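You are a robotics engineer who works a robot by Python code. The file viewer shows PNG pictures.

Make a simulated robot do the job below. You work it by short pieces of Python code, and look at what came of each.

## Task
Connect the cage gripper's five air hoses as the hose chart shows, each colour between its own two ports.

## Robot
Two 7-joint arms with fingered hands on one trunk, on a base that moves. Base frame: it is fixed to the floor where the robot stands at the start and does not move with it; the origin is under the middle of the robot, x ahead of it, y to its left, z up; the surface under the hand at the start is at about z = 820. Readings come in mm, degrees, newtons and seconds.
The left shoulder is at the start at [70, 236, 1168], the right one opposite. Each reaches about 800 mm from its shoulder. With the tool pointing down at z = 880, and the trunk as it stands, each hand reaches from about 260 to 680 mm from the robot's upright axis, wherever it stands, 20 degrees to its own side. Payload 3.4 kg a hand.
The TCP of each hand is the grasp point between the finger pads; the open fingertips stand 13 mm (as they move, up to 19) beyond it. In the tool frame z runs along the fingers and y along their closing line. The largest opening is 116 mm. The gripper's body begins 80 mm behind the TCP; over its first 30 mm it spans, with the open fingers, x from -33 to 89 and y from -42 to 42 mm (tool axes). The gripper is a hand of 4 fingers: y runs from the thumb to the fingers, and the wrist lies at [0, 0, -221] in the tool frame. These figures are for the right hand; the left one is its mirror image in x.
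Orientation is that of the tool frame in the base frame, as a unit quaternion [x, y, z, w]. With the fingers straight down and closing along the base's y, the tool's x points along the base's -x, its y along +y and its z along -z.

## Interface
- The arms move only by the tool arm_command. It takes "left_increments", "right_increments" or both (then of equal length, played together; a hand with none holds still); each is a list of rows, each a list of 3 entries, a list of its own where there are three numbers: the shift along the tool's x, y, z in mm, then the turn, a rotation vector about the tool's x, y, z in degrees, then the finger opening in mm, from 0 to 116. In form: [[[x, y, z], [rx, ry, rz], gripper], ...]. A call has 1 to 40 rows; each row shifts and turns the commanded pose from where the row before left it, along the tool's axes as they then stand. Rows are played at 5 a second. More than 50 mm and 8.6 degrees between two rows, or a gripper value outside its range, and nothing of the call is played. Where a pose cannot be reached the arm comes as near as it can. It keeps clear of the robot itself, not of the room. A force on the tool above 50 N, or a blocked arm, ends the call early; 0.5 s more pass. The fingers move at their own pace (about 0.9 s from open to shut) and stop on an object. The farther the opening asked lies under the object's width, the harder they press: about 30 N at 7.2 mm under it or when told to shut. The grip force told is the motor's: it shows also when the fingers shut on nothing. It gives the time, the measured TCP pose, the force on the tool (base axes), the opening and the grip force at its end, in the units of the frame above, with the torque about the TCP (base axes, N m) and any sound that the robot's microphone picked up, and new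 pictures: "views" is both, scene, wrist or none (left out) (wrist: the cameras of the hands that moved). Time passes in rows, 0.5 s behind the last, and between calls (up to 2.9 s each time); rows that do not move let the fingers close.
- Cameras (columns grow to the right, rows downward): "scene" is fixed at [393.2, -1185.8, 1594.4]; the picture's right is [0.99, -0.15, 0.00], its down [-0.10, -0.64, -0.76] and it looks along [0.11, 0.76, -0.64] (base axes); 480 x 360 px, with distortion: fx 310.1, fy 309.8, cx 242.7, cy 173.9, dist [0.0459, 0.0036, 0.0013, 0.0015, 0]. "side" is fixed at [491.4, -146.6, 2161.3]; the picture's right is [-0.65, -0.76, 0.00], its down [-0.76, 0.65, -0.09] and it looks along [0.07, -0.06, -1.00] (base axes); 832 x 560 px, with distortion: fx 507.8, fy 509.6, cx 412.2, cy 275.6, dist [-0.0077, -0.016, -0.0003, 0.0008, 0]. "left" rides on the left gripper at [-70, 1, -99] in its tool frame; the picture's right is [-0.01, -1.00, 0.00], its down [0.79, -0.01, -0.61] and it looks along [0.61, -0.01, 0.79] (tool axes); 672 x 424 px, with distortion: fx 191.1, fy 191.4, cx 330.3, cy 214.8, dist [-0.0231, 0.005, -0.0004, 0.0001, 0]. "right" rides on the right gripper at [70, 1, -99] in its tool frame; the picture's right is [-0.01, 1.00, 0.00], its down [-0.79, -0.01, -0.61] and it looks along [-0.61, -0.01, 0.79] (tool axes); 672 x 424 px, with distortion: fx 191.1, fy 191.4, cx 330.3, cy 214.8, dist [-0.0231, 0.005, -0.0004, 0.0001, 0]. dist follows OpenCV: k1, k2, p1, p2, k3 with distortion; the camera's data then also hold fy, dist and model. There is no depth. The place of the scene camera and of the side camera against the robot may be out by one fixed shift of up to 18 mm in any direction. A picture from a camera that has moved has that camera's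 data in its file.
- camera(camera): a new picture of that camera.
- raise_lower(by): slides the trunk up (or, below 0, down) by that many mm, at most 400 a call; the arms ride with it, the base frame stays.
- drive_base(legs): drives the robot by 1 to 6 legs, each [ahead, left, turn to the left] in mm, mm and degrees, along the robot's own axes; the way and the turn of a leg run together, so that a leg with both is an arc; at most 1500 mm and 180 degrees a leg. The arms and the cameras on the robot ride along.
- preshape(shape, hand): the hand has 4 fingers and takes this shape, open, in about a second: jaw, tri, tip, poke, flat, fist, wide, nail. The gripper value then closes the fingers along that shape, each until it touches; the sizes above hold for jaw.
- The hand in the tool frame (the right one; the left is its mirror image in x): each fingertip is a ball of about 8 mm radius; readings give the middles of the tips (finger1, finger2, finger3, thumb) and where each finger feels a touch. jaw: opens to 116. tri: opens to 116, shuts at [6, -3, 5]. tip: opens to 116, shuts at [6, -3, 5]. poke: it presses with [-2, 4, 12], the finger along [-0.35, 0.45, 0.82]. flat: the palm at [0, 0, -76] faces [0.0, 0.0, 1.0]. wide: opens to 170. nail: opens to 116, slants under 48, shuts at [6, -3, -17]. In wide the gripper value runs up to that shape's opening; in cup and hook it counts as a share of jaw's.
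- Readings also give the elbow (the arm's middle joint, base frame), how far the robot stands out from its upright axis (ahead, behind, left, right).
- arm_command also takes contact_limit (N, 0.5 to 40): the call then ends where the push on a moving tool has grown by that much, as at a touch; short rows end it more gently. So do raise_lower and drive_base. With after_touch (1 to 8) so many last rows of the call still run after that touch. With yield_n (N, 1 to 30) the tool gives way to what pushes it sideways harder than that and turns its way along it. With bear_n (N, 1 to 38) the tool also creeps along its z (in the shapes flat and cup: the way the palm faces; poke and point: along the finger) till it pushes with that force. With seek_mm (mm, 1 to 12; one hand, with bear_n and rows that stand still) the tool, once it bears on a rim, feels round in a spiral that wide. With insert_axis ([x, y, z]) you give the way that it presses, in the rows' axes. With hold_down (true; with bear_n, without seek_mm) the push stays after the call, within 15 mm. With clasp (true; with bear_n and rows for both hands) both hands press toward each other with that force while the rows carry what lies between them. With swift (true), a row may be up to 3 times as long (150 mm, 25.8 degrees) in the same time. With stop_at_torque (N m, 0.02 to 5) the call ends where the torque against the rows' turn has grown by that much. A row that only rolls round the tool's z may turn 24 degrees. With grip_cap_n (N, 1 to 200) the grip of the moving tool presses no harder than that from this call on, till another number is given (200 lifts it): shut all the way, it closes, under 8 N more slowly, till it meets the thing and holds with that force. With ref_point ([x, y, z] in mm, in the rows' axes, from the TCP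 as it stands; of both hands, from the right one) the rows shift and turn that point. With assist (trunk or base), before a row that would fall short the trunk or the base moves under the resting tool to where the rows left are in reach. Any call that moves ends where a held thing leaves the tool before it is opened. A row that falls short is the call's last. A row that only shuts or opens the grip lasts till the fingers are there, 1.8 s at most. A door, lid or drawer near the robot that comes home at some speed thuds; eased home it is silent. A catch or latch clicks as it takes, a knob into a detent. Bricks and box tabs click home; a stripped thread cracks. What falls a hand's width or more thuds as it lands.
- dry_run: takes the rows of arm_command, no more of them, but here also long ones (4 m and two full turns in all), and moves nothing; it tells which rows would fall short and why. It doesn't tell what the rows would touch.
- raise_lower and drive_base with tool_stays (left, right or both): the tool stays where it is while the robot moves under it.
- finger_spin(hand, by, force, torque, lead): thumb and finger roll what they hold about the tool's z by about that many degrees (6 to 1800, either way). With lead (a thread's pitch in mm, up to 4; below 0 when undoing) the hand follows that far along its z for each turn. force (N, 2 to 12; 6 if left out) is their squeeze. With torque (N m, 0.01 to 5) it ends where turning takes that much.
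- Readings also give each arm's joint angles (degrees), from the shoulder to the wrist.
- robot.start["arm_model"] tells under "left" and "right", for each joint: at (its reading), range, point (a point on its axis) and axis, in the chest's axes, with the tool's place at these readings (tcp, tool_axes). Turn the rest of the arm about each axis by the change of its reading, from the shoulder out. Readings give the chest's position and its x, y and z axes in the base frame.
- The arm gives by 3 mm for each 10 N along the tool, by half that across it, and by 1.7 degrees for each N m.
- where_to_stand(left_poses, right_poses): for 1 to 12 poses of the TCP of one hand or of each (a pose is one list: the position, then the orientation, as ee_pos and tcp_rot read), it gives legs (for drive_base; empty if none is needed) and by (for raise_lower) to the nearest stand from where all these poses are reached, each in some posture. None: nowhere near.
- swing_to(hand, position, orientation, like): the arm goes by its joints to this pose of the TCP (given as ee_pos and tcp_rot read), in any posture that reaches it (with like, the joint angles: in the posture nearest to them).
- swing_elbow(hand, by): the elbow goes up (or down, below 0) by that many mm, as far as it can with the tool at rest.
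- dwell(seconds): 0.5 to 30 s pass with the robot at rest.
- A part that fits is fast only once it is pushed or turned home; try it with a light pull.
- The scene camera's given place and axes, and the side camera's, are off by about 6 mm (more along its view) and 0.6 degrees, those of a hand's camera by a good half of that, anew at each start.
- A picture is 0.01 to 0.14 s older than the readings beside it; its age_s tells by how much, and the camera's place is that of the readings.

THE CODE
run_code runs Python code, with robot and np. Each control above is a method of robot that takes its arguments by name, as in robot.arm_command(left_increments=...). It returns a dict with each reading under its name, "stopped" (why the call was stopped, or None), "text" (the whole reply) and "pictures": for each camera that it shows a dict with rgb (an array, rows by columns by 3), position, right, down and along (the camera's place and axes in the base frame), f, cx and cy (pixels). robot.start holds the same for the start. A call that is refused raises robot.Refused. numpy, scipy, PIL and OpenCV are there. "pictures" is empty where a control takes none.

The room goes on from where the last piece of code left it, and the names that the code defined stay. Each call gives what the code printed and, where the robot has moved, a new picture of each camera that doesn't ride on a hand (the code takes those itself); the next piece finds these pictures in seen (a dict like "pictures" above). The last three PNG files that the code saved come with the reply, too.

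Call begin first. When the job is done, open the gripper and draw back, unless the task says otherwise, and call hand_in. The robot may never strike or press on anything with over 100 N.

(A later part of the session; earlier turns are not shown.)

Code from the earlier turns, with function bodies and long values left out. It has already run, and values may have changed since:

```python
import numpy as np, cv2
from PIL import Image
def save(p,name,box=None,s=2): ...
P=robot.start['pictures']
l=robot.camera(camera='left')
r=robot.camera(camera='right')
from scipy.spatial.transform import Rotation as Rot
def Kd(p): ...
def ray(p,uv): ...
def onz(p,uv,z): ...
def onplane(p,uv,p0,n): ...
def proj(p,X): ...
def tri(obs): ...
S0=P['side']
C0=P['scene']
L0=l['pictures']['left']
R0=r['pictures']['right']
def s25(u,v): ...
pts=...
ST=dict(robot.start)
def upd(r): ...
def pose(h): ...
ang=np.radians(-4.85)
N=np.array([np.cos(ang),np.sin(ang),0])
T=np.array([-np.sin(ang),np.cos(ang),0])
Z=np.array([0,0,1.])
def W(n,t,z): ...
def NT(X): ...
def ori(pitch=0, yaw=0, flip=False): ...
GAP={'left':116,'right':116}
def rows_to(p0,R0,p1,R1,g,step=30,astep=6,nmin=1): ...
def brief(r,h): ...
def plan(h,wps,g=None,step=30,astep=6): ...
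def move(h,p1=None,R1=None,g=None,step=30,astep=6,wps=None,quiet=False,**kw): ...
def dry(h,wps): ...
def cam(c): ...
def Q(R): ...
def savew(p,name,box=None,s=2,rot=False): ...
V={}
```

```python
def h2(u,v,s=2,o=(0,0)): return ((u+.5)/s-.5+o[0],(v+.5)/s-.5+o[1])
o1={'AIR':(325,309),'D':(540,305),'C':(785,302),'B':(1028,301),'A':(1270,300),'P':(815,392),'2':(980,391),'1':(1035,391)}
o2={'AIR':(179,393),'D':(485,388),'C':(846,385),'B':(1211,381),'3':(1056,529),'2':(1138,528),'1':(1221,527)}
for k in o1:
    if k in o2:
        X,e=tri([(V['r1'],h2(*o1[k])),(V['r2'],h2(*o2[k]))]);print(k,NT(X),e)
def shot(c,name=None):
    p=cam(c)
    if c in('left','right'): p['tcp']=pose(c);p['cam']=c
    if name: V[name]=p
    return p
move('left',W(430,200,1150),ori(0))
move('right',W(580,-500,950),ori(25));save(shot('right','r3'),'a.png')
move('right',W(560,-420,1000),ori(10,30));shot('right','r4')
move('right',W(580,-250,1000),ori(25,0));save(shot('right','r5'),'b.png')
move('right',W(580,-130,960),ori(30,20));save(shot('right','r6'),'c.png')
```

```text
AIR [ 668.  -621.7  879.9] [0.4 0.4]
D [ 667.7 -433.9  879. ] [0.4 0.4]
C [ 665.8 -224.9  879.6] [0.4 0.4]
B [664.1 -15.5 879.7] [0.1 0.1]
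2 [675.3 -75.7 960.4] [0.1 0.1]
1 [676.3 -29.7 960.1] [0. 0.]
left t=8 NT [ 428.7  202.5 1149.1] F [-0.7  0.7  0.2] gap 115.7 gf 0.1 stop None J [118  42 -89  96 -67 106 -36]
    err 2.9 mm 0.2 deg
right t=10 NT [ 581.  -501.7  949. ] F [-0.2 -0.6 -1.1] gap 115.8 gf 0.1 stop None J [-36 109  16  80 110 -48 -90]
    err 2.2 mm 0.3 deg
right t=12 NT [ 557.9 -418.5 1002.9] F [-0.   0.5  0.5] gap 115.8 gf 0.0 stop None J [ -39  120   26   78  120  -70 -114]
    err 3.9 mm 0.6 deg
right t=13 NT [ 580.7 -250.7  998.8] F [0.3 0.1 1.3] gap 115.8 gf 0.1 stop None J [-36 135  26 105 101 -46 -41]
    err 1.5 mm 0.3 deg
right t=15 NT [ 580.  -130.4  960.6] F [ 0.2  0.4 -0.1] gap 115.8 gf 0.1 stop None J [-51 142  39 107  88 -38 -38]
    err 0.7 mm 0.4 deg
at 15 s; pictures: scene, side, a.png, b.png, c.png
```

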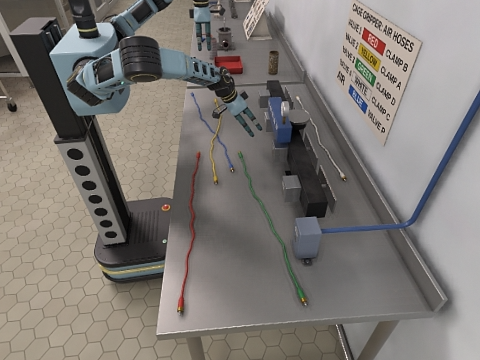

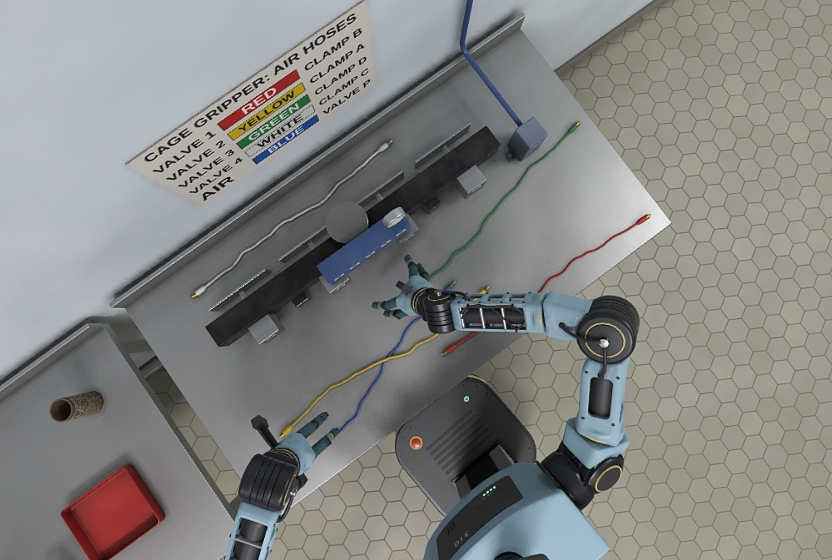

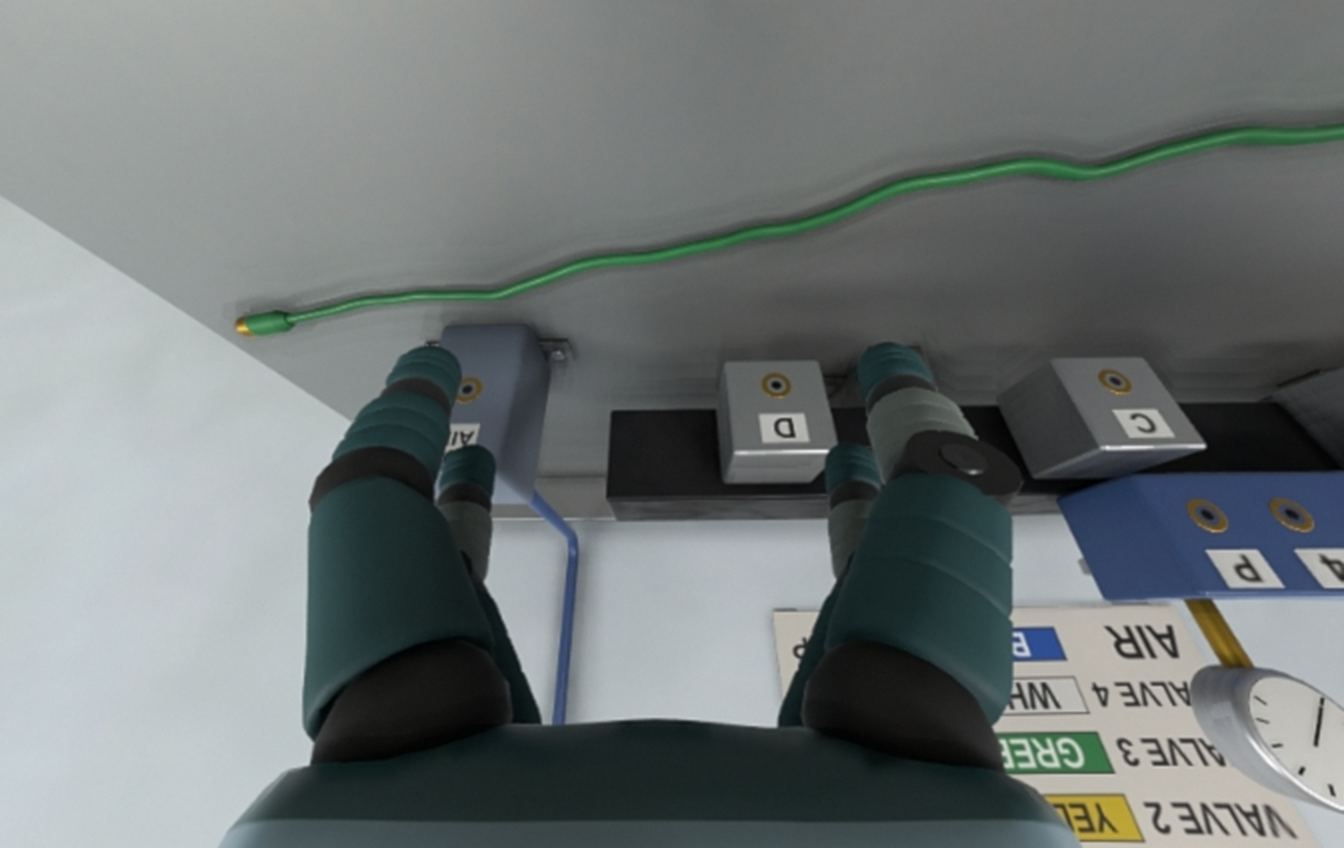

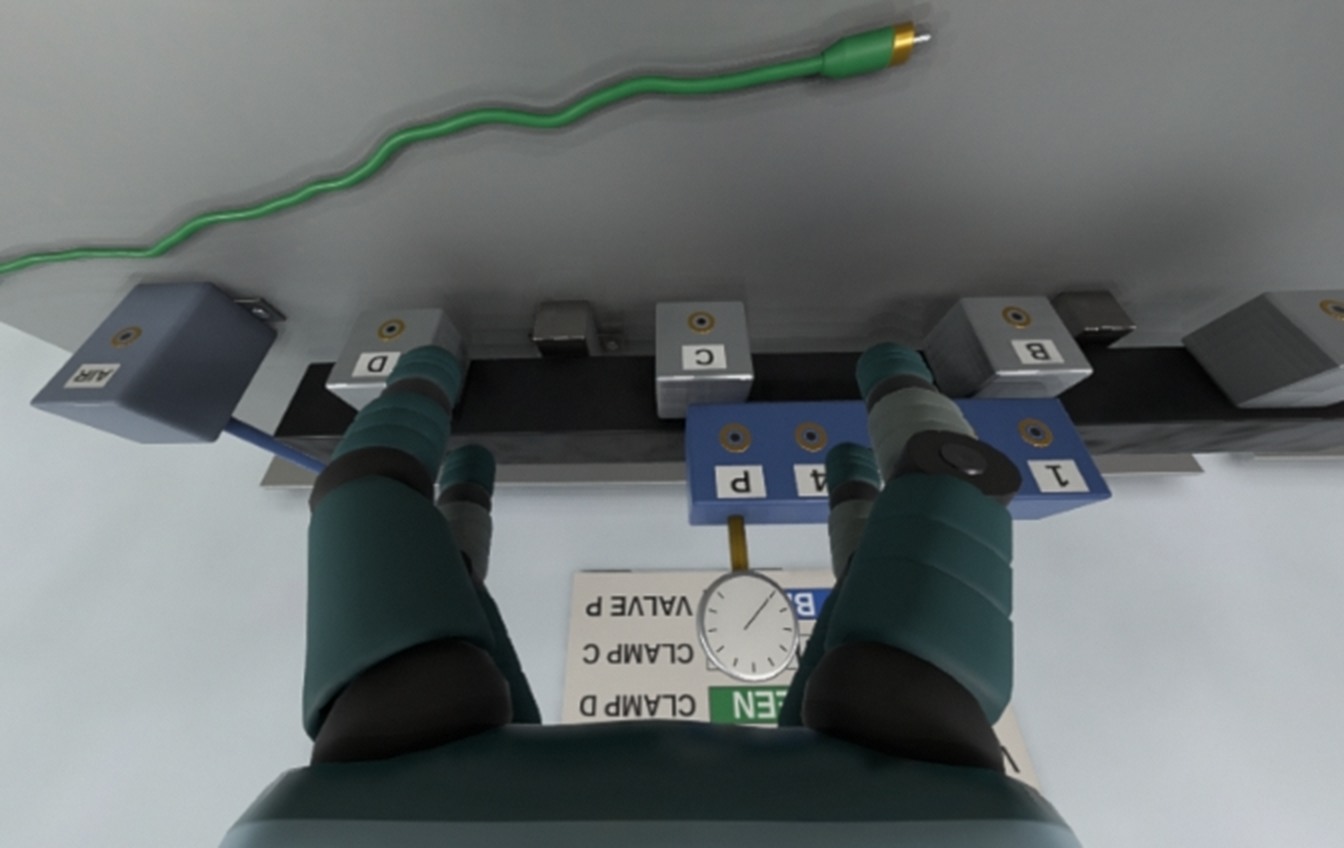

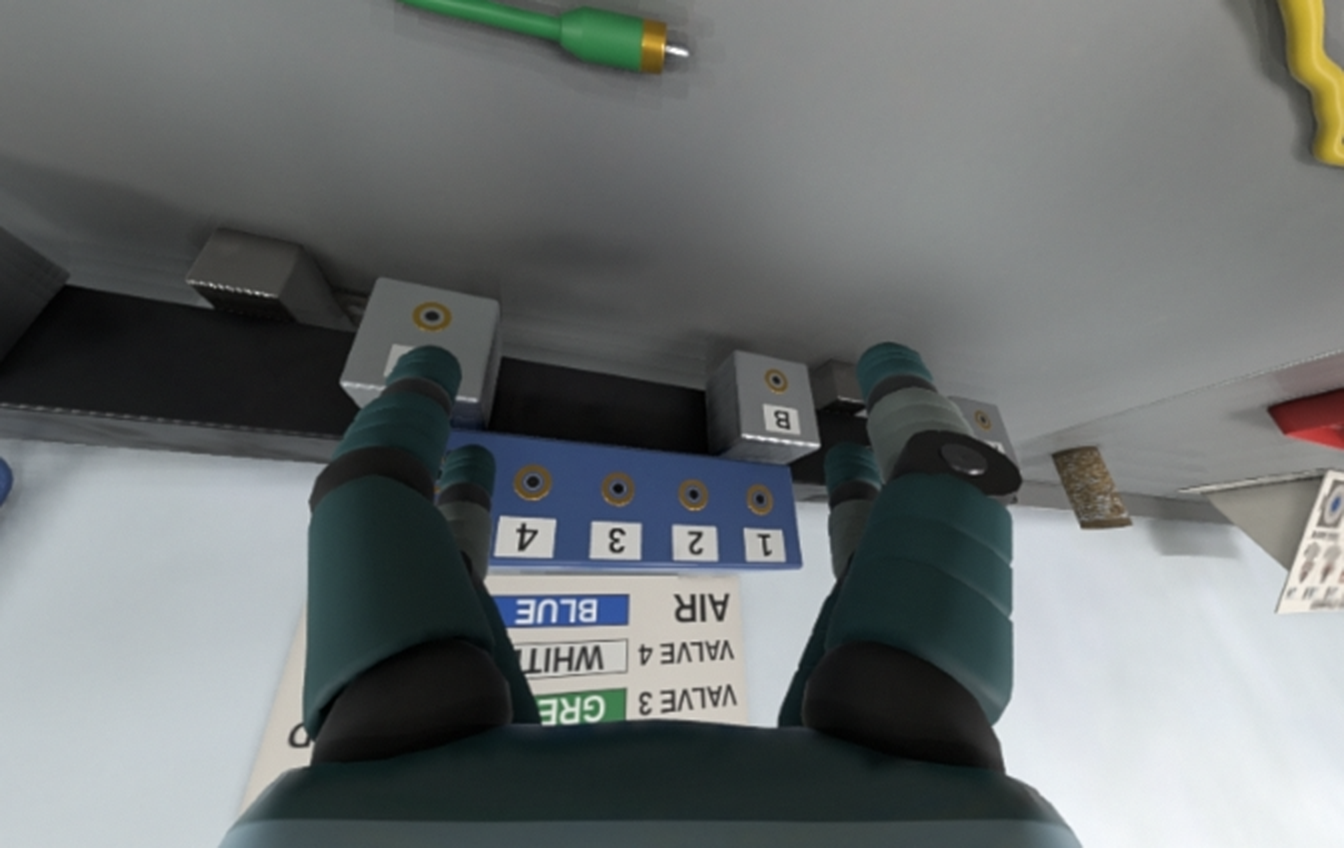

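```python
from scipy.optimize import least_squares
PORT={'AIR':W(668,-622,880),'D':W(667,-434,880),'C':W(666,-225,880),'B':W(664,-15,880),'A':W(663,195,880),'1':W(676,-30,960),'2':W(676,-76,960),'3':W(676,-122,960),'4':W(676,-168,960),'P':W(677,-214,960)}
def patch(p,X,a,b,half=20,res=4,halfb=None):
    halfb=halfb or half
    g=np.arange(-half*res,half*res+1)/res;gb=np.arange(-halfb*res,halfb*res+1)/res
    A,B=np.meshgrid(g,gb);PX=X+A[...,None]*a+B[...,None]*b
    uv=proj(p,PX.reshape(-1,3)).reshape(A.shape+(2,)).astype(np.float32)
    return cv2.remap(p['rgb'],uv[...,0],uv[...,1],cv2.INTER_CUBIC)
def ring(p,X,half=22):
    d=X-p['position']
    if d@p['along']<20 or d@N<0.25*np.linalg.norm(d): return None
    u=proj(p,X)
    if not(12<u[0]<660 and 8<u[1]<416): return None
    im=patch(p,X,-T,-Z,half).astype(np.float32)
    y=(im[...,0]+im[...,1])/2-im[...,2]
    g=np.arange(-52,53)/4;rr=np.hypot(*np.meshgrid(g,g))
    tp=cv2.GaussianBlur(((rr>6.5)&(rr<10)).astype(np.float32),(0,0),3)
    m=cv2.matchTemplate(y,tp,cv2.TM_CCOEFF_NORMED);_,sc,_,(i,j)=cv2.minMaxLoc(m)
    if i in(0,m.shape[1]-1) or j in(0,m.shape[0]-1): return None
    di=.5*(m[j,i-1]-m[j,i+1])/(m[j,i-1]-2*m[j,i]+m[j,i+1]);dj=.5*(m[j-1,i]-m[j+1,i])/(m[j-1,i]-2*m[j,i]+m[j+1,i])
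    Y=X-T*((i+di+52)/4-half)-Z*((j+dj+52)/4-half)
    return proj(p,Y),sc,Y
CAL={'left':np.zeros(6),'right':np.zeros(6)}
def corr(p,d):
    q=dict(p);M=np.stack([p['right'],p['down'],p['along']],1)
    U,_,Vt=np.linalg.svd(M);M=U@Vt
    q['position']=np.array(p['position'])+M@d[:3];M=M@Rot.from_rotvec(d[3:],degrees=True).as_matrix()
    q['right'],q['down'],q['along']=M.T;return q
V['r0']=R0
for k in V: V[k]['cam']='right'
def collect(keys,thr=.8):
    O=[]
    for v in keys:
        for k,X in PORT.items():
            z=ring(corr(V[v],CAL[V[v]['cam']]),X)
            if z and z[1]>thr: O.append((v,k,z[0],z[1]))
    return O
def bundle(O,cams):
    ks=list(PORT)
    def f(x):
        cs={c:x[30+6*i:36+6*i] for i,c in enumerate(cams)};res=[]
        cc={v:corr(V[v],cs[V[v]['cam']]) for v in set(o[0] for o in O)}
        for v,k,uv,s in O: res+=list((proj(cc[v],x[3*ks.index(k):3*ks.index(k)+3])-uv)/.4)
        for c in cams: res+=list(cs[c][:3]/3)+list(cs[c][3:]/.4)
        res+=list((x[:30]-np.concatenate([PORT[k] for k in ks]))/50)
        return np.array(res)
    s=least_squares(f,np.concatenate([PORT[k] for k in ks]+[CAL[c] for c in cams]),loss='soft_l1')
    for i,k in enumerate(ks): PORT[k]=s.x[3*i:3*i+3];print(k,NT(PORT[k]),sum(o[1]==k for o in O))
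    sd=np.sqrt(np.diag(np.linalg.inv(s.jac.T@s.jac)))
    for i,c in enumerate(cams): CAL[c]=s.x[30+6*i:36+6*i];print(c,np.round(CAL[c],2).tolist(),np.round(sd[30+6*i:36+6*i],2).tolist())
    e=s.fun[:2*len(O)].reshape(-1,2)*.4
    for v in sorted(set(o[0] for o in O)): 
        ee=np.array([e[i] for i,o in enumerate(O) if o[0]==v]);print(v,len(ee),np.round(ee.mean(0),2).tolist(),np.round(ee.std(0),2).tolist())
O=collect(list(V));bundle(O,['right'])
ims=[patch(corr(V[v],CAL['right']),PORT[k],-T,-Z,20) for v,k,_,_ in O[:40]]
ims+=[ims[0]*0]*(-len(ims)%8)
Image.fromarray(np.vstack([np.hstack(ims[i:i+8]) for i in range(0,len(ims),8)])).save('a.png')
```

```text
AIR [ 668. -622.  880.] 0
D [ 666.7 -429.   880.4] 3
C [ 664.1 -220.6  881. ] 2
B [661.7 -13.6 879.8] 1
A [663. 195. 880.] 0
1 [673.  -27.9 959.6] 1
2 [672.4 -73.1 959.7] 1
3 [ 671.9 -117.9  959.9] 1
4 [ 676. -168.  960.] 0
P [ 677. -214.  960.] 0
right [4.29, -0.6, -0.38, -0.1, 0.07, -0.18] [3.72, 2.96, 2.43, 0.38, 0.31, 0.17]
r2 5 [0.02, 0.04] [0.04, 0.07]
r3 1 [-0.05, -0.29] [0.0, 0.0]
r5 2 [0.02, 0.17] [0.08, 0.1]
r6 1 [-0.03, -0.2] [0.0, 0.0]
at 15 s; pictures: a.png
```

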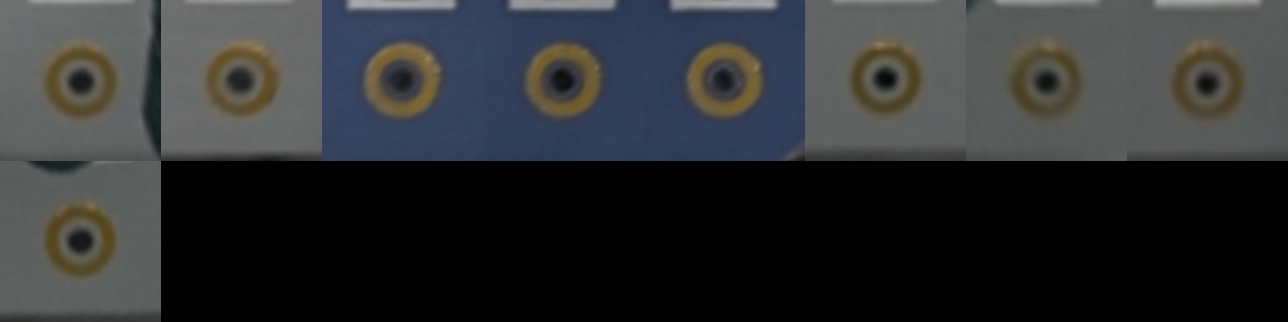

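```python
def ring(p,X,half=22):
    d=X-p['position']
    if d@p['along']<20 or d@N<0.25*np.linalg.norm(d): return None
    u=proj(p,X)
    if not(12<u[0]<660 and 8<u[1]<416): return None
    im=patch(p,X,-T,-Z,half).astype(np.float32)
    y=(im[...,0]+im[...,1])/2-im[...,2]
    g=np.arange(-52,53)/4;rr=np.hypot(*np.meshgrid(g,g))
    tp=cv2.GaussianBlur(((rr>5.5)&(rr<9)).astype(np.float32),(0,0),4)
    m=cv2.matchTemplate(y,tp,cv2.TM_CCOEFF_NORMED);_,sc,_,(i,j)=cv2.minMaxLoc(m)
    if i in(0,m.shape[1]-1) or j in(0,m.shape[0]-1): return None
    di=.5*(m[j,i-1]-m[j,i+1])/(m[j,i-1]-2*m[j,i]+m[j,i+1]);dj=.5*(m[j-1,i]-m[j+1,i])/(m[j-1,i]-2*m[j,i]+m[j+1,i])
    Y=X-T*((i+di+52)/4-half)-Z*((j+dj+52)/4-half)
    return proj(p,Y),sc,Y
CAL['right']=np.zeros(6)
for it in range(2):
    O=collect(list(V),.75);bundle(O,['right'])
def sheet(O,name):
    ims=[patch(corr(V[v],CAL[V[v]['cam']]),PORT[k],-T,-Z,15) for v,k,_,_ in O[:70]]
    ims+=[ims[0]*0]*(-len(ims)%10)
    Image.fromarray(np.vstack([np.hstack(ims[i:i+10]) for i in range(0,len(ims),10)])).save(name)
sheet(O,'a.png')
```

```text
AIR [ 667.6 -615.9  880.1] 5
D [ 667.1 -429.4  878.9] 5
C [ 665.9 -221.1  878.5] 4
B [664.  -12.2 877.9] 4
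A [671.9 215.9 869.6] 2
1 [674.4 -28.  958.1] 4
2 [674.9 -71.9 958.3] 3
3 [ 675.1 -116.2  958.4] 2
4 [ 677.3 -160.3  958.1] 3
P [ 677.3 -204.3  957.8] 4
right [4.07, -1.87, 0.81, -0.11, 0.01, -0.17] [1.22, 1.64, 0.95, 0.14, 0.08, 0.06]
r1 8 [-0.11, -0.21] [0.18, 0.1]
r2 7 [0.06, 0.15] [0.13, 0.11]
r3 4 [0.04, -0.22] [0.15, 0.21]
r4 3 [-0.21, 0.43] [0.22, 0.57]
r5 7 [-0.06, 0.23] [0.11, 0.21]
r6 7 [0.12, -0.11] [0.05, 0.17]
AIR [ 667.9 -616.3  879.1] 5
D [ 667.3 -429.7  878.1] 5
C [ 666.8 -221.5  877.3] 5
B [664.1 -12.5 877.1] 4
A [672.6 216.8 868.5] 2
1 [674.4 -28.4 957.3] 4
2 [675.1 -72.3 957.5] 3
3 [ 675.3 -116.6  957.6] 2
4 [ 677.3 -160.6  957.3] 3
P [ 677.3 -204.7  957. ] 4
right [3.56, -2.71, 1.31, -0.14, 0.04, -0.18] [1.16, 1.62, 0.92, 0.14, 0.08, 0.05]
r1 8 [-0.13, -0.21] [0.19, 0.14]
r2 7 [0.02, 0.14] [0.12, 0.09]
r3 5 [0.09, -0.19] [0.11, 0.17]
r4 3 [-0.23, 0.46] [0.19, 0.53]
r5 7 [-0.07, 0.27] [0.1, 0.25]
r6 7 [0.16, -0.12] [0.07, 0.15]
at 15 s; pictures: a.png
```

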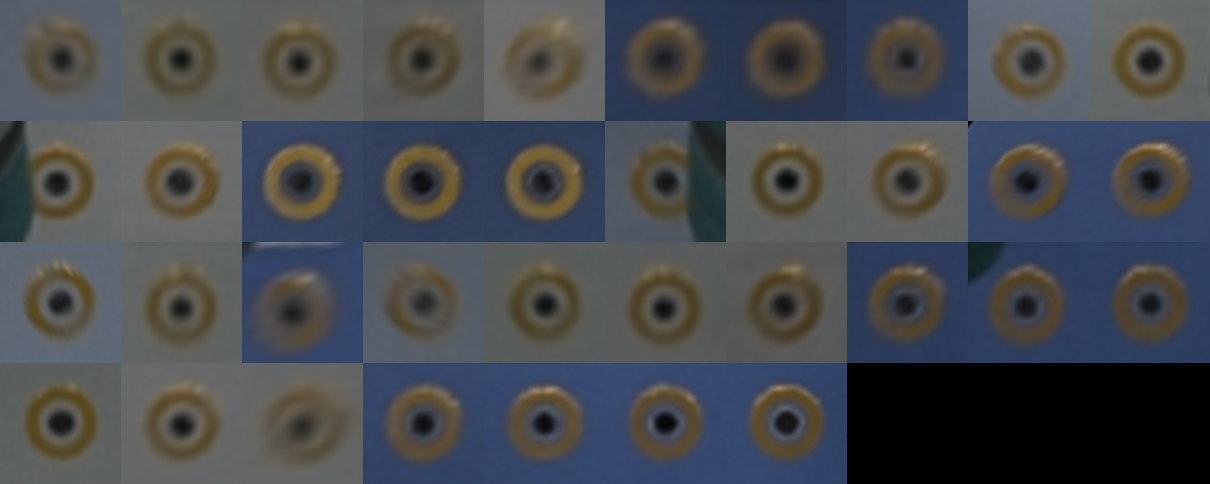

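```python
def cp(v): return corr(V[v],CAL[V[v]['cam']])
X,e=tri([(cp('r1'),h2(988,101)),(cp('r5'),h2(930,37)),(cp('r6'),h2(689,52))]);print('tip',NT(X),e)
X2,e=tri([(cp('r1'),h2(908,117)),(cp('r5'),h2(823,64)),(cp('r6'),h2(560,28)),(cp('r2'),h2(1137,105))]);print('back',NT(X2),e,np.linalg.norm(X-X2))
a=(X-X2)/np.linalg.norm(X-X2);m=(X+X2)/2
b=np.cross(a,m-cp('r6')['position']);b/=np.linalg.norm(b)
Image.fromarray(patch(cp('r6'),m,a,b,40,10,20)).save('a.png')
move('right',W(480,-250,1000),ori(10,0))
def grip(h,g,n=1,**kw):
    GAP[h]=g;r=upd(robot.arm_command(**{h+'_increments':[[[0,0,0],[0,0,0],g]]*n},**kw));return r
ims=[]
for sh in('tri','tip','jaw'):
    r=upd(robot.preshape(shape=sh,hand='right'));print(sh,r['right_fingertips'])
    for g in(40,18):
        r=grip('right',g,3);print(g,r['right_finger_gap'],r['right_fingertips'])
    ims.append(cam('right')['rgb'])
Image.fromarray(np.vstack(ims)).save('b.png')
print(r['text'])
```

```text
tip [ 541.6 -128.8  831.5] [0.2 0.2 0.2]
back [ 549.9 -172.9  832.4] [0.3 0.2 0.2 0.4] 44.86075958163489
right t=18 NT [ 480.3 -250.1  998.6] F [0.1 0.1 0.5] gap 115.8 gf 0.0 stop None J [-31 123  30 116 106 -66 -43]
    err 1.4 mm 0.7 deg
tri [[18.3, 65.5, 5.4], [-18.9, 65.8, 4.9], [-18.9, -66.0, 4.5], [19.0, -66.9, 4.7]]
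40 40.1 [[19.0, 26.9, 4.1], [-18.6, 27.5, 4.0], [-18.3, -27.1, 4.0], [18.2, -28.1, 4.3]]
18 17.5 [[18.7, 16.1, 3.3], [-19.0, 16.5, 3.7], [-17.9, -15.3, 3.5], [19.8, -17.4, 4.9]]
tip [[19.8, 64.1, 5.0], [-19.4, 63.8, 4.3], [-19.1, -64.5, 4.1], [19.3, -64.5, 4.6]]
40 38.6 [[18.9, 28.3, 3.4], [-18.3, 26.9, 5.6], [-18.9, -28.2, 4.3], [19.2, -27.8, 4.8]]
18 18.3 [[18.9, 16.1, 4.2], [-18.9, 17.2, 3.6], [-19.1, -17.4, 4.1], [18.8, -15.9, 3.7]]
jaw [[19.1, 63.7, 6.0], [-19.1, 63.9, 5.5], [-19.0, -63.6, 5.7], [19.2, -65.1, 5.7]]
40 39.4 [[19.5, 27.5, 5.2], [-19.1, 28.9, 4.8], [-18.4, -27.6, 4.4], [18.9, -27.6, 4.8]]
18 17.5 [[19.8, 15.6, 5.2], [-19.5, 16.1, 4.7], [-19.3, -16.2, 5.4], [19.8, -17.0, 4.8]]
time: 31.2
left_ee_pos: [444.3, 165.1, 1151.3]
left_tcp_rot: [0.042, 0.999, 0.0, 0.001]
left_wrist_force: [0.5, 0.0, -0.9]
left_mean force: [0.06, -0.08, -0.03]
left_torque: [0.02, -0.01, -0.01]
left_finger_gap: 115.7
left_grasp_force: 0.1
left_shape: jaw
left_fingertips: [[-19.0, 65.7, 5.0], [19.9, 66.6, 4.4], [18.8, -65.7, 4.4], [-19.0, -66.8, 4.9]]
left_joint angles: [117.8, 41.7, -88.8, 96.3, -66.7, 106.5, -36.5]
left_elbow: [267.3, 396.9, 1272.3]
right_ee_pos: [457.4, -290.0, 998.7]
right_tcp_rot: [0.036, 0.996, -0.002, 0.087]
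right_wrist_force: [0.1, 0.6, -0.4]
right_mean force: [-0.24, 0.02, -0.06]
right_torque: [0.0, 0.01, 0.01]
right_finger_gap: 17.5
right_grasp_force: 0.0
right_shape: jaw
right_fingertips: [[19.8, 15.6, 5.2], [-19.5, 16.1, 4.7], [-19.3, -16.2, 5.4], [19.8, -17.0, 4.8]]
right_joint angles: [-31.3, 122.9, 30.1, 116.3, 105.6, -66.1, -43.2]
right_elbow: [174.8, -456.4, 1292.9]
right joints allow a turn about the tool's z of: [220.0, -130.0]
trunk travel left (down, up): [-675.0, 265.0]
robot x, y, heading: [0.6, 1.4, -0.0]
stands out: [540.0, 263.0, 460.0, 536.0]
chest position: [3.1, -1.5, 1170.3]
chest axes: [[1.0, 0.0, -0.0026], [0.0, 1.0, 0.0004], [0.0026, -0.0004, 1.0]]
at 31 s; pictures: scene, side, a.png, b.png
```

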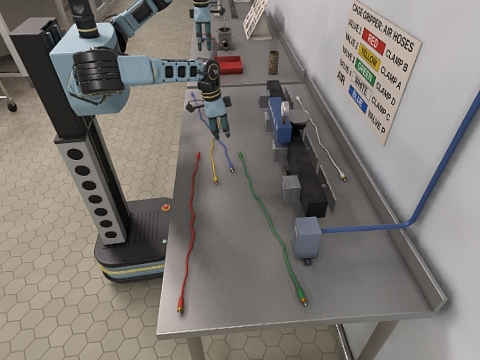

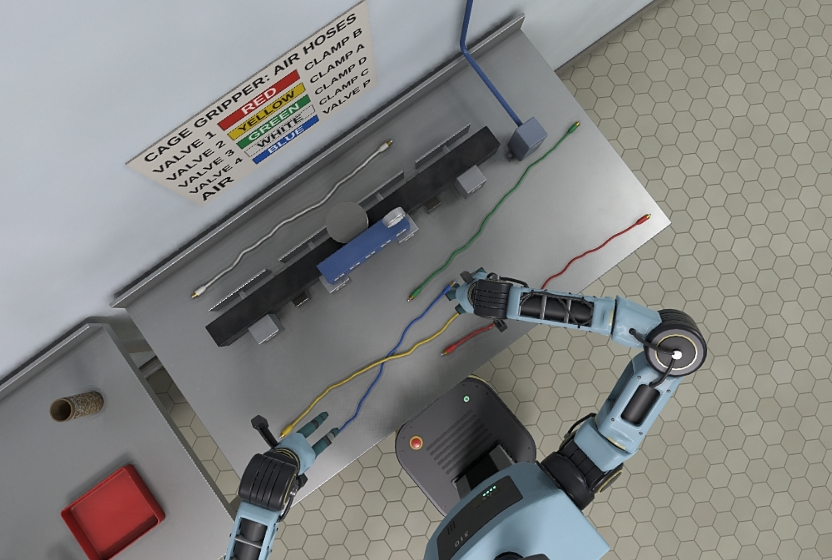

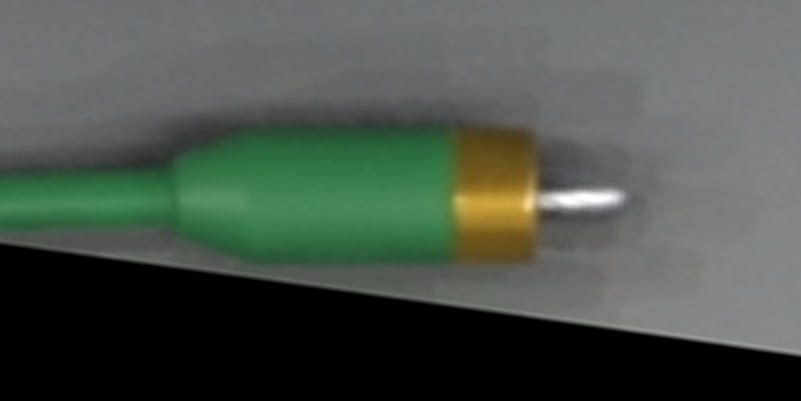

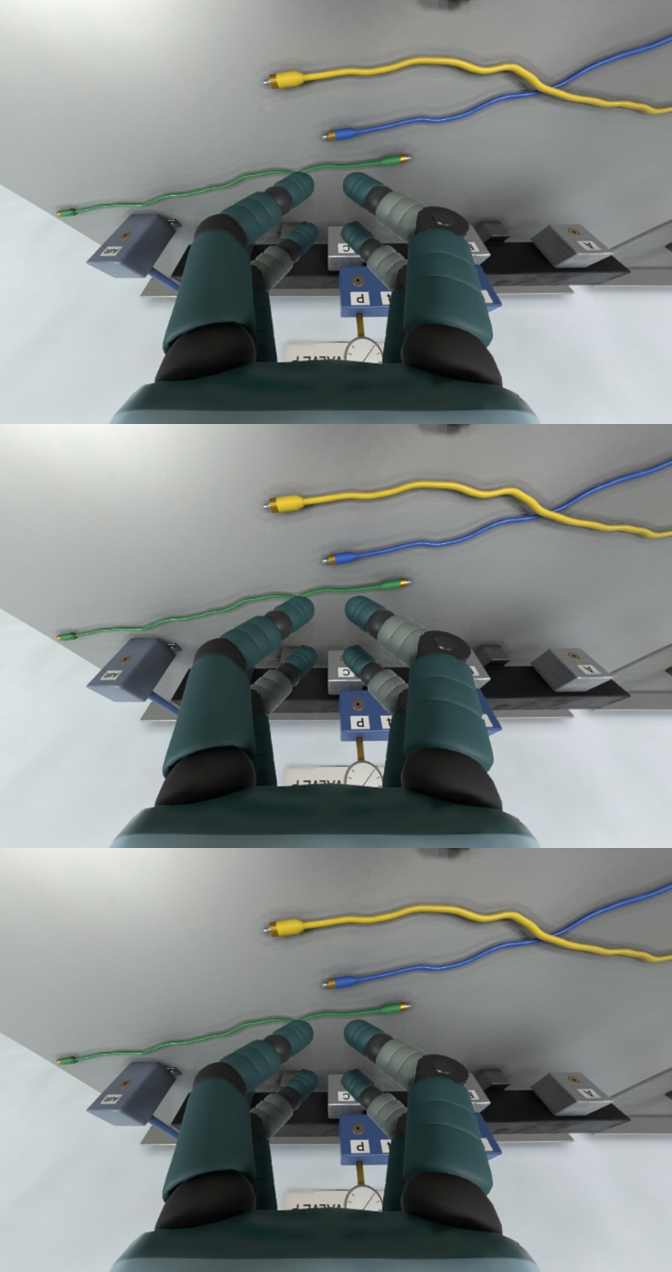

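```python
grip('right',116,3)
dry('right',[(W(230,-420,950),ori(15,20))])
move('right',W(230,-420,950),ori(15,20))
savew(shot('right'),'a.png',rot=True)
```

```text
7 right hand would fall short: row 5, 6, 7 (row 5: joint 4 at its end (1 is at the shoulder); short by 33.0 mm and 2.0 degrees; the last pose is in reach with the trunk moved by -100.0 mm; with assist the robot looks for a place from which the rows are in reach)
right fingertips at the last pose, as now bent (base frame): [[160.0, -377.0, 938.0], [196.0, -369.0, 948.0], [229.0, -494.0, 948.0], [194.0, -505.0, 938.0]]
right t=34 NT [ 332.1 -353.5  968.8] F [-0.3 -0.4  0.8] gap 115.5 gf 0.0 stop None J [ -39   53   56  144   78 -106  -75]
   > right hand out of reach, approached as far as the arm can: row 7 (row 7: joint 4 at its end (1 is at the shoulder); short by 10.0 mm and 1.0 degrees)
    err 123.3 mm 8.1 deg
at 35 s; pictures: scene, side, a.png
```

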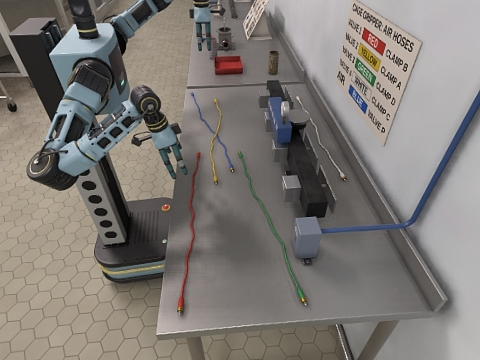

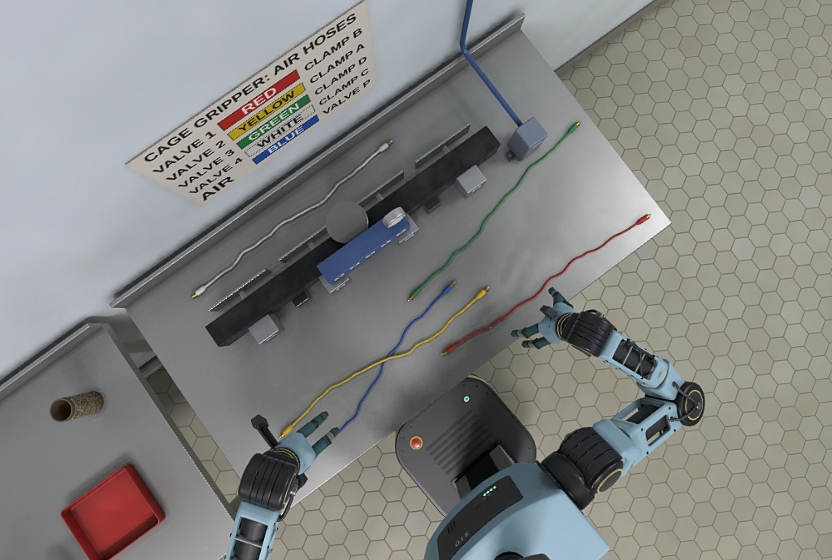

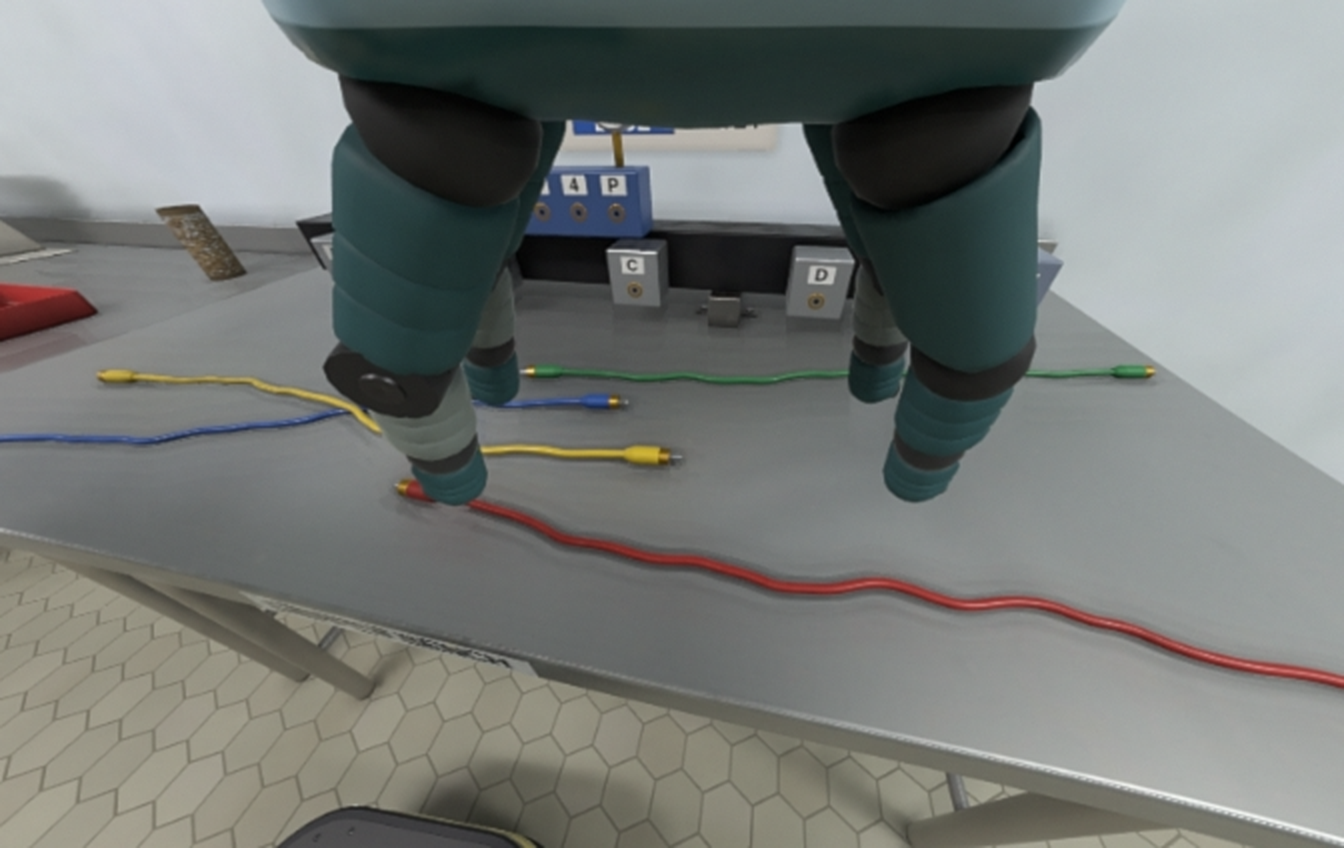

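```python
def chk(h,wps):
    rows,_,_=plan(h,wps,step=45,astep=8)
    r=robot.dry_run(**{h+'_increments':rows[:40]});ok='every row is in reach' in r['text']
    if not ok: print(r['text'])
    return ok
w=[(W(300,-480,960),ori(20,30)),(W(230,-520,900),ori(30,60))]
if chk('right',w):
    move('right',wps=w)
p=shot('right');savew(p,'a.png',rot=True)
Image.fromarray(patch(corr(p,CAL['right']),W(308,-170,808),-T,-Z,200,3,30)).save('b.png')
```

```text
right hand would fall short: row 7 (row 7: joint 7 at its end (1 is at the shoulder); short by 12.0 mm and 4.0 degrees; another posture of the arm reaches the last pose; with assist the robot looks for a place from which the rows are in reach)
right fingertips at the last pose, as now bent (base frame): [[121.0, -511.0, 886.0], [140.0, -484.0, 905.0], [248.0, -560.0, 906.0], [229.0, -587.0, 887.0]]
at 35 s; pictures: scene, side, a.png, b.png
```

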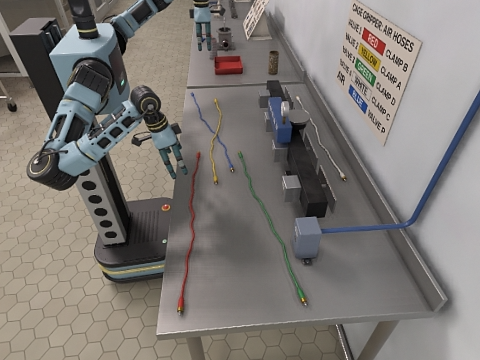

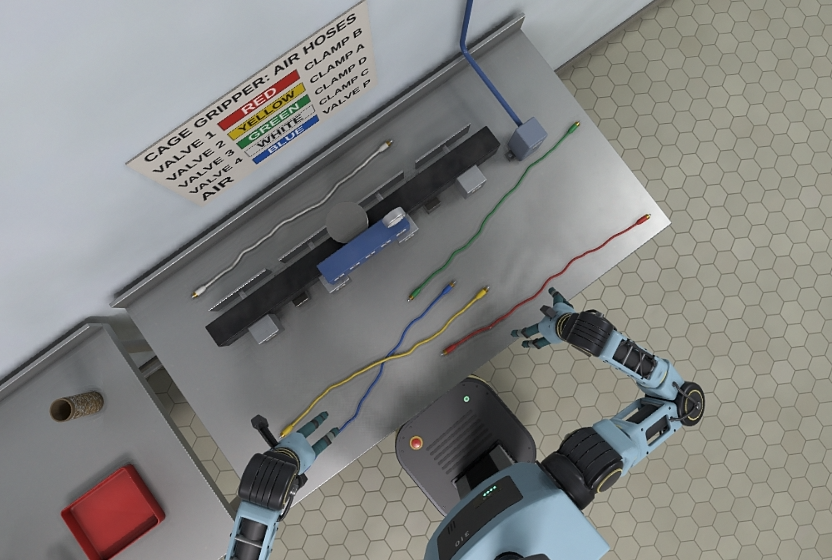

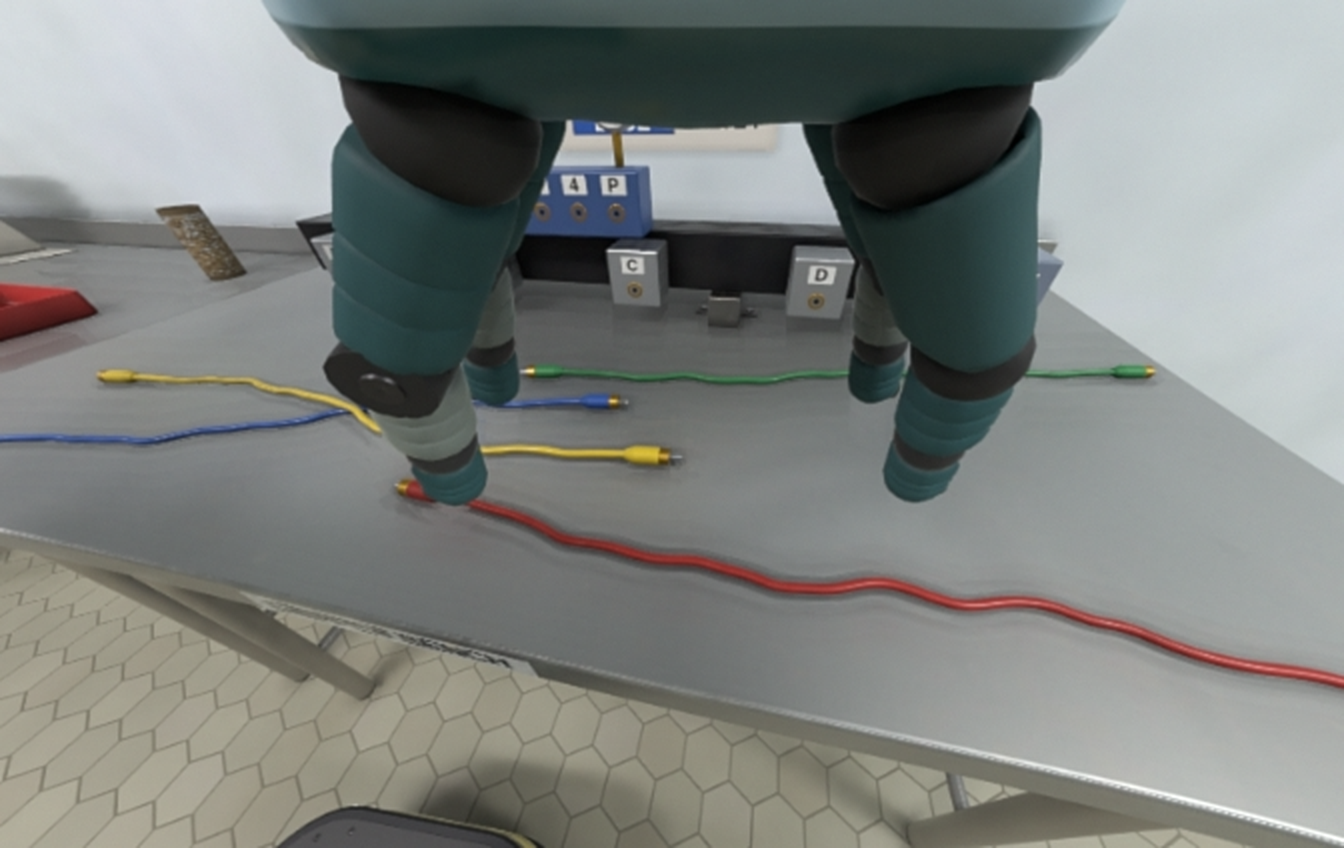

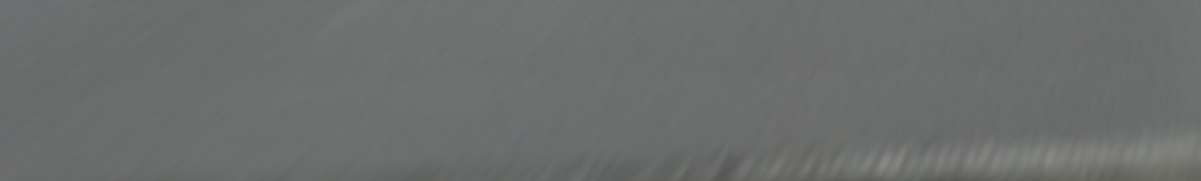

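```python
w=[(W(300,-480,960),ori(25,25)),(W(250,-490,900),ori(35,40))]
if chk('right',w):
    move('right',wps=w)
p=shot('right');savew(p,'a.png',rot=True)
Image.fromarray(patch(corr(p,CAL['right']),W(298,-170,808),-T,-Z,200,3,40)).save('b.png')
```

```text
right t=37 NT [ 247.8 -491.3  899.7] F [ 0.1 -0.5  1.3] gap 115.5 gf 0.1 stop None J [ -45   22   75  115   88 -100 -159]
    err 2.6 mm 0.4 deg
at 37 s; pictures: scene, side, a.png, b.png
```

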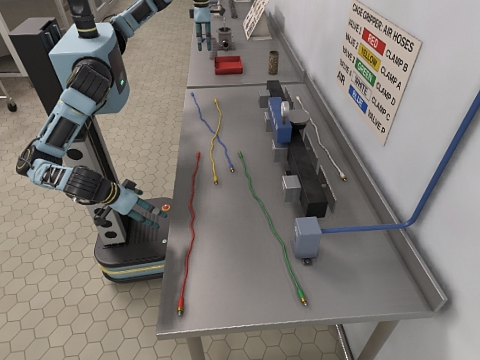

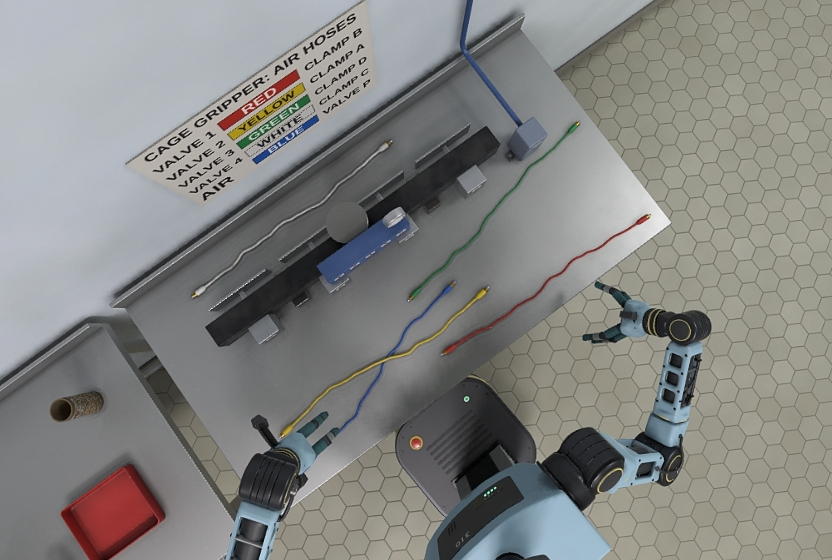

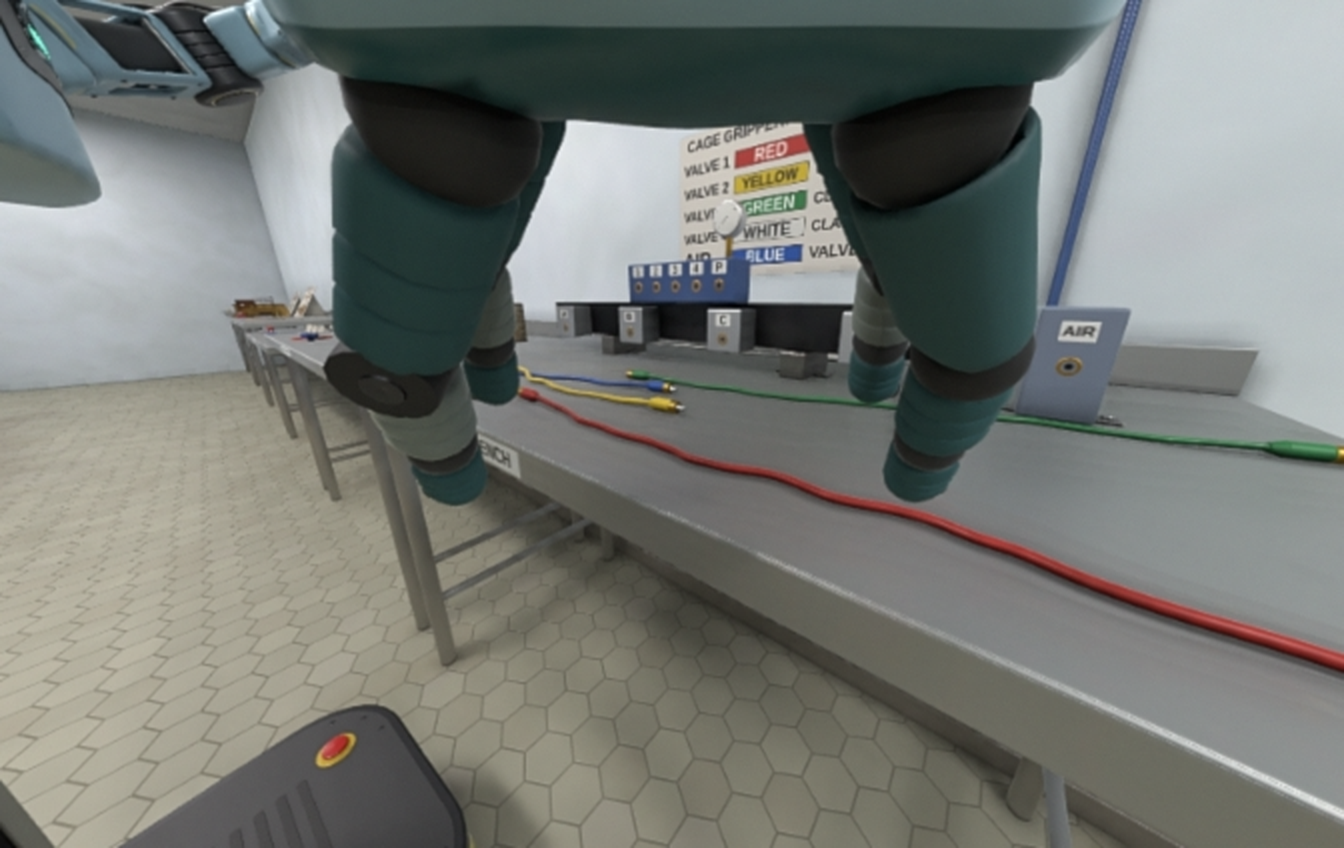

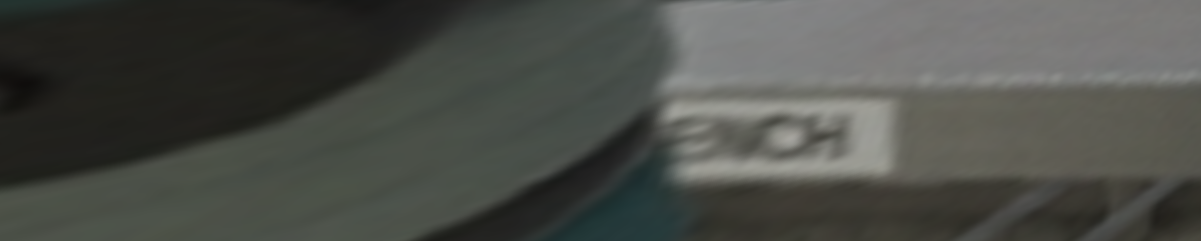

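```python
w=[(W(300,-480,980),ori(20,20)),(W(430,-400,1020),ori(5,0))]
if chk('right',w): move('right',wps=w)
print(ST['right_elbow'])
r=upd(robot.swing_elbow(hand='right',by=250));brief(r,'right');print(ST['right_elbow'])
w=[(W(330,480,1150),ori(0,30))]
if chk('left',w): move('left',wps=w)
def PQ(p,R): return [float(a) for a in p]+Q(R)
print(robot.where_to_stand(right_poses=[PQ(W(383,-157,832),ori(0,90)),PQ(W(630,-12,878),ori(0,0)),PQ(W(640,-28,958),ori(0,0)),PQ(W(400,-560,832),ori(0,-90))])['text'])
```

```text
right t=40 NT [ 428.9 -400.3 1019. ] F [ 0.  -0.4  0.4] gap 115.5 gf 0.1 stop None J [ -42   87   57  113   92 -100  -64]
    err 1.5 mm 0.2 deg
[89.1, -507.1, 1164.5]
right t=40 NT [ 430.5 -398.3 1018.9] F [-0.1  0.6 -0.2] gap 115.5 gf 0.1 stop None J [ -42   87   57  113   92 -100  -65]
[89.1, -507.1, 1164.5]
left hand would fall short: row 7 (row 7: joint 1, 6 at its end (1 is at the shoulder); short by 7.0 mm and 1.0 degrees; another posture of the arm reaches the last pose; with assist the robot looks for a place from which the rows are in reach)
left fingertips at the last pose, as now bent (base frame): [[358.0, 518.0, 1144.0], [324.0, 502.0, 1144.0], [380.0, 383.0, 1144.0], [414.0, 399.0, 1144.0]]
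legs: [[150.0, 0.0, 0.0]]
by: 100.0
at 40 s; pictures: scene, side
```

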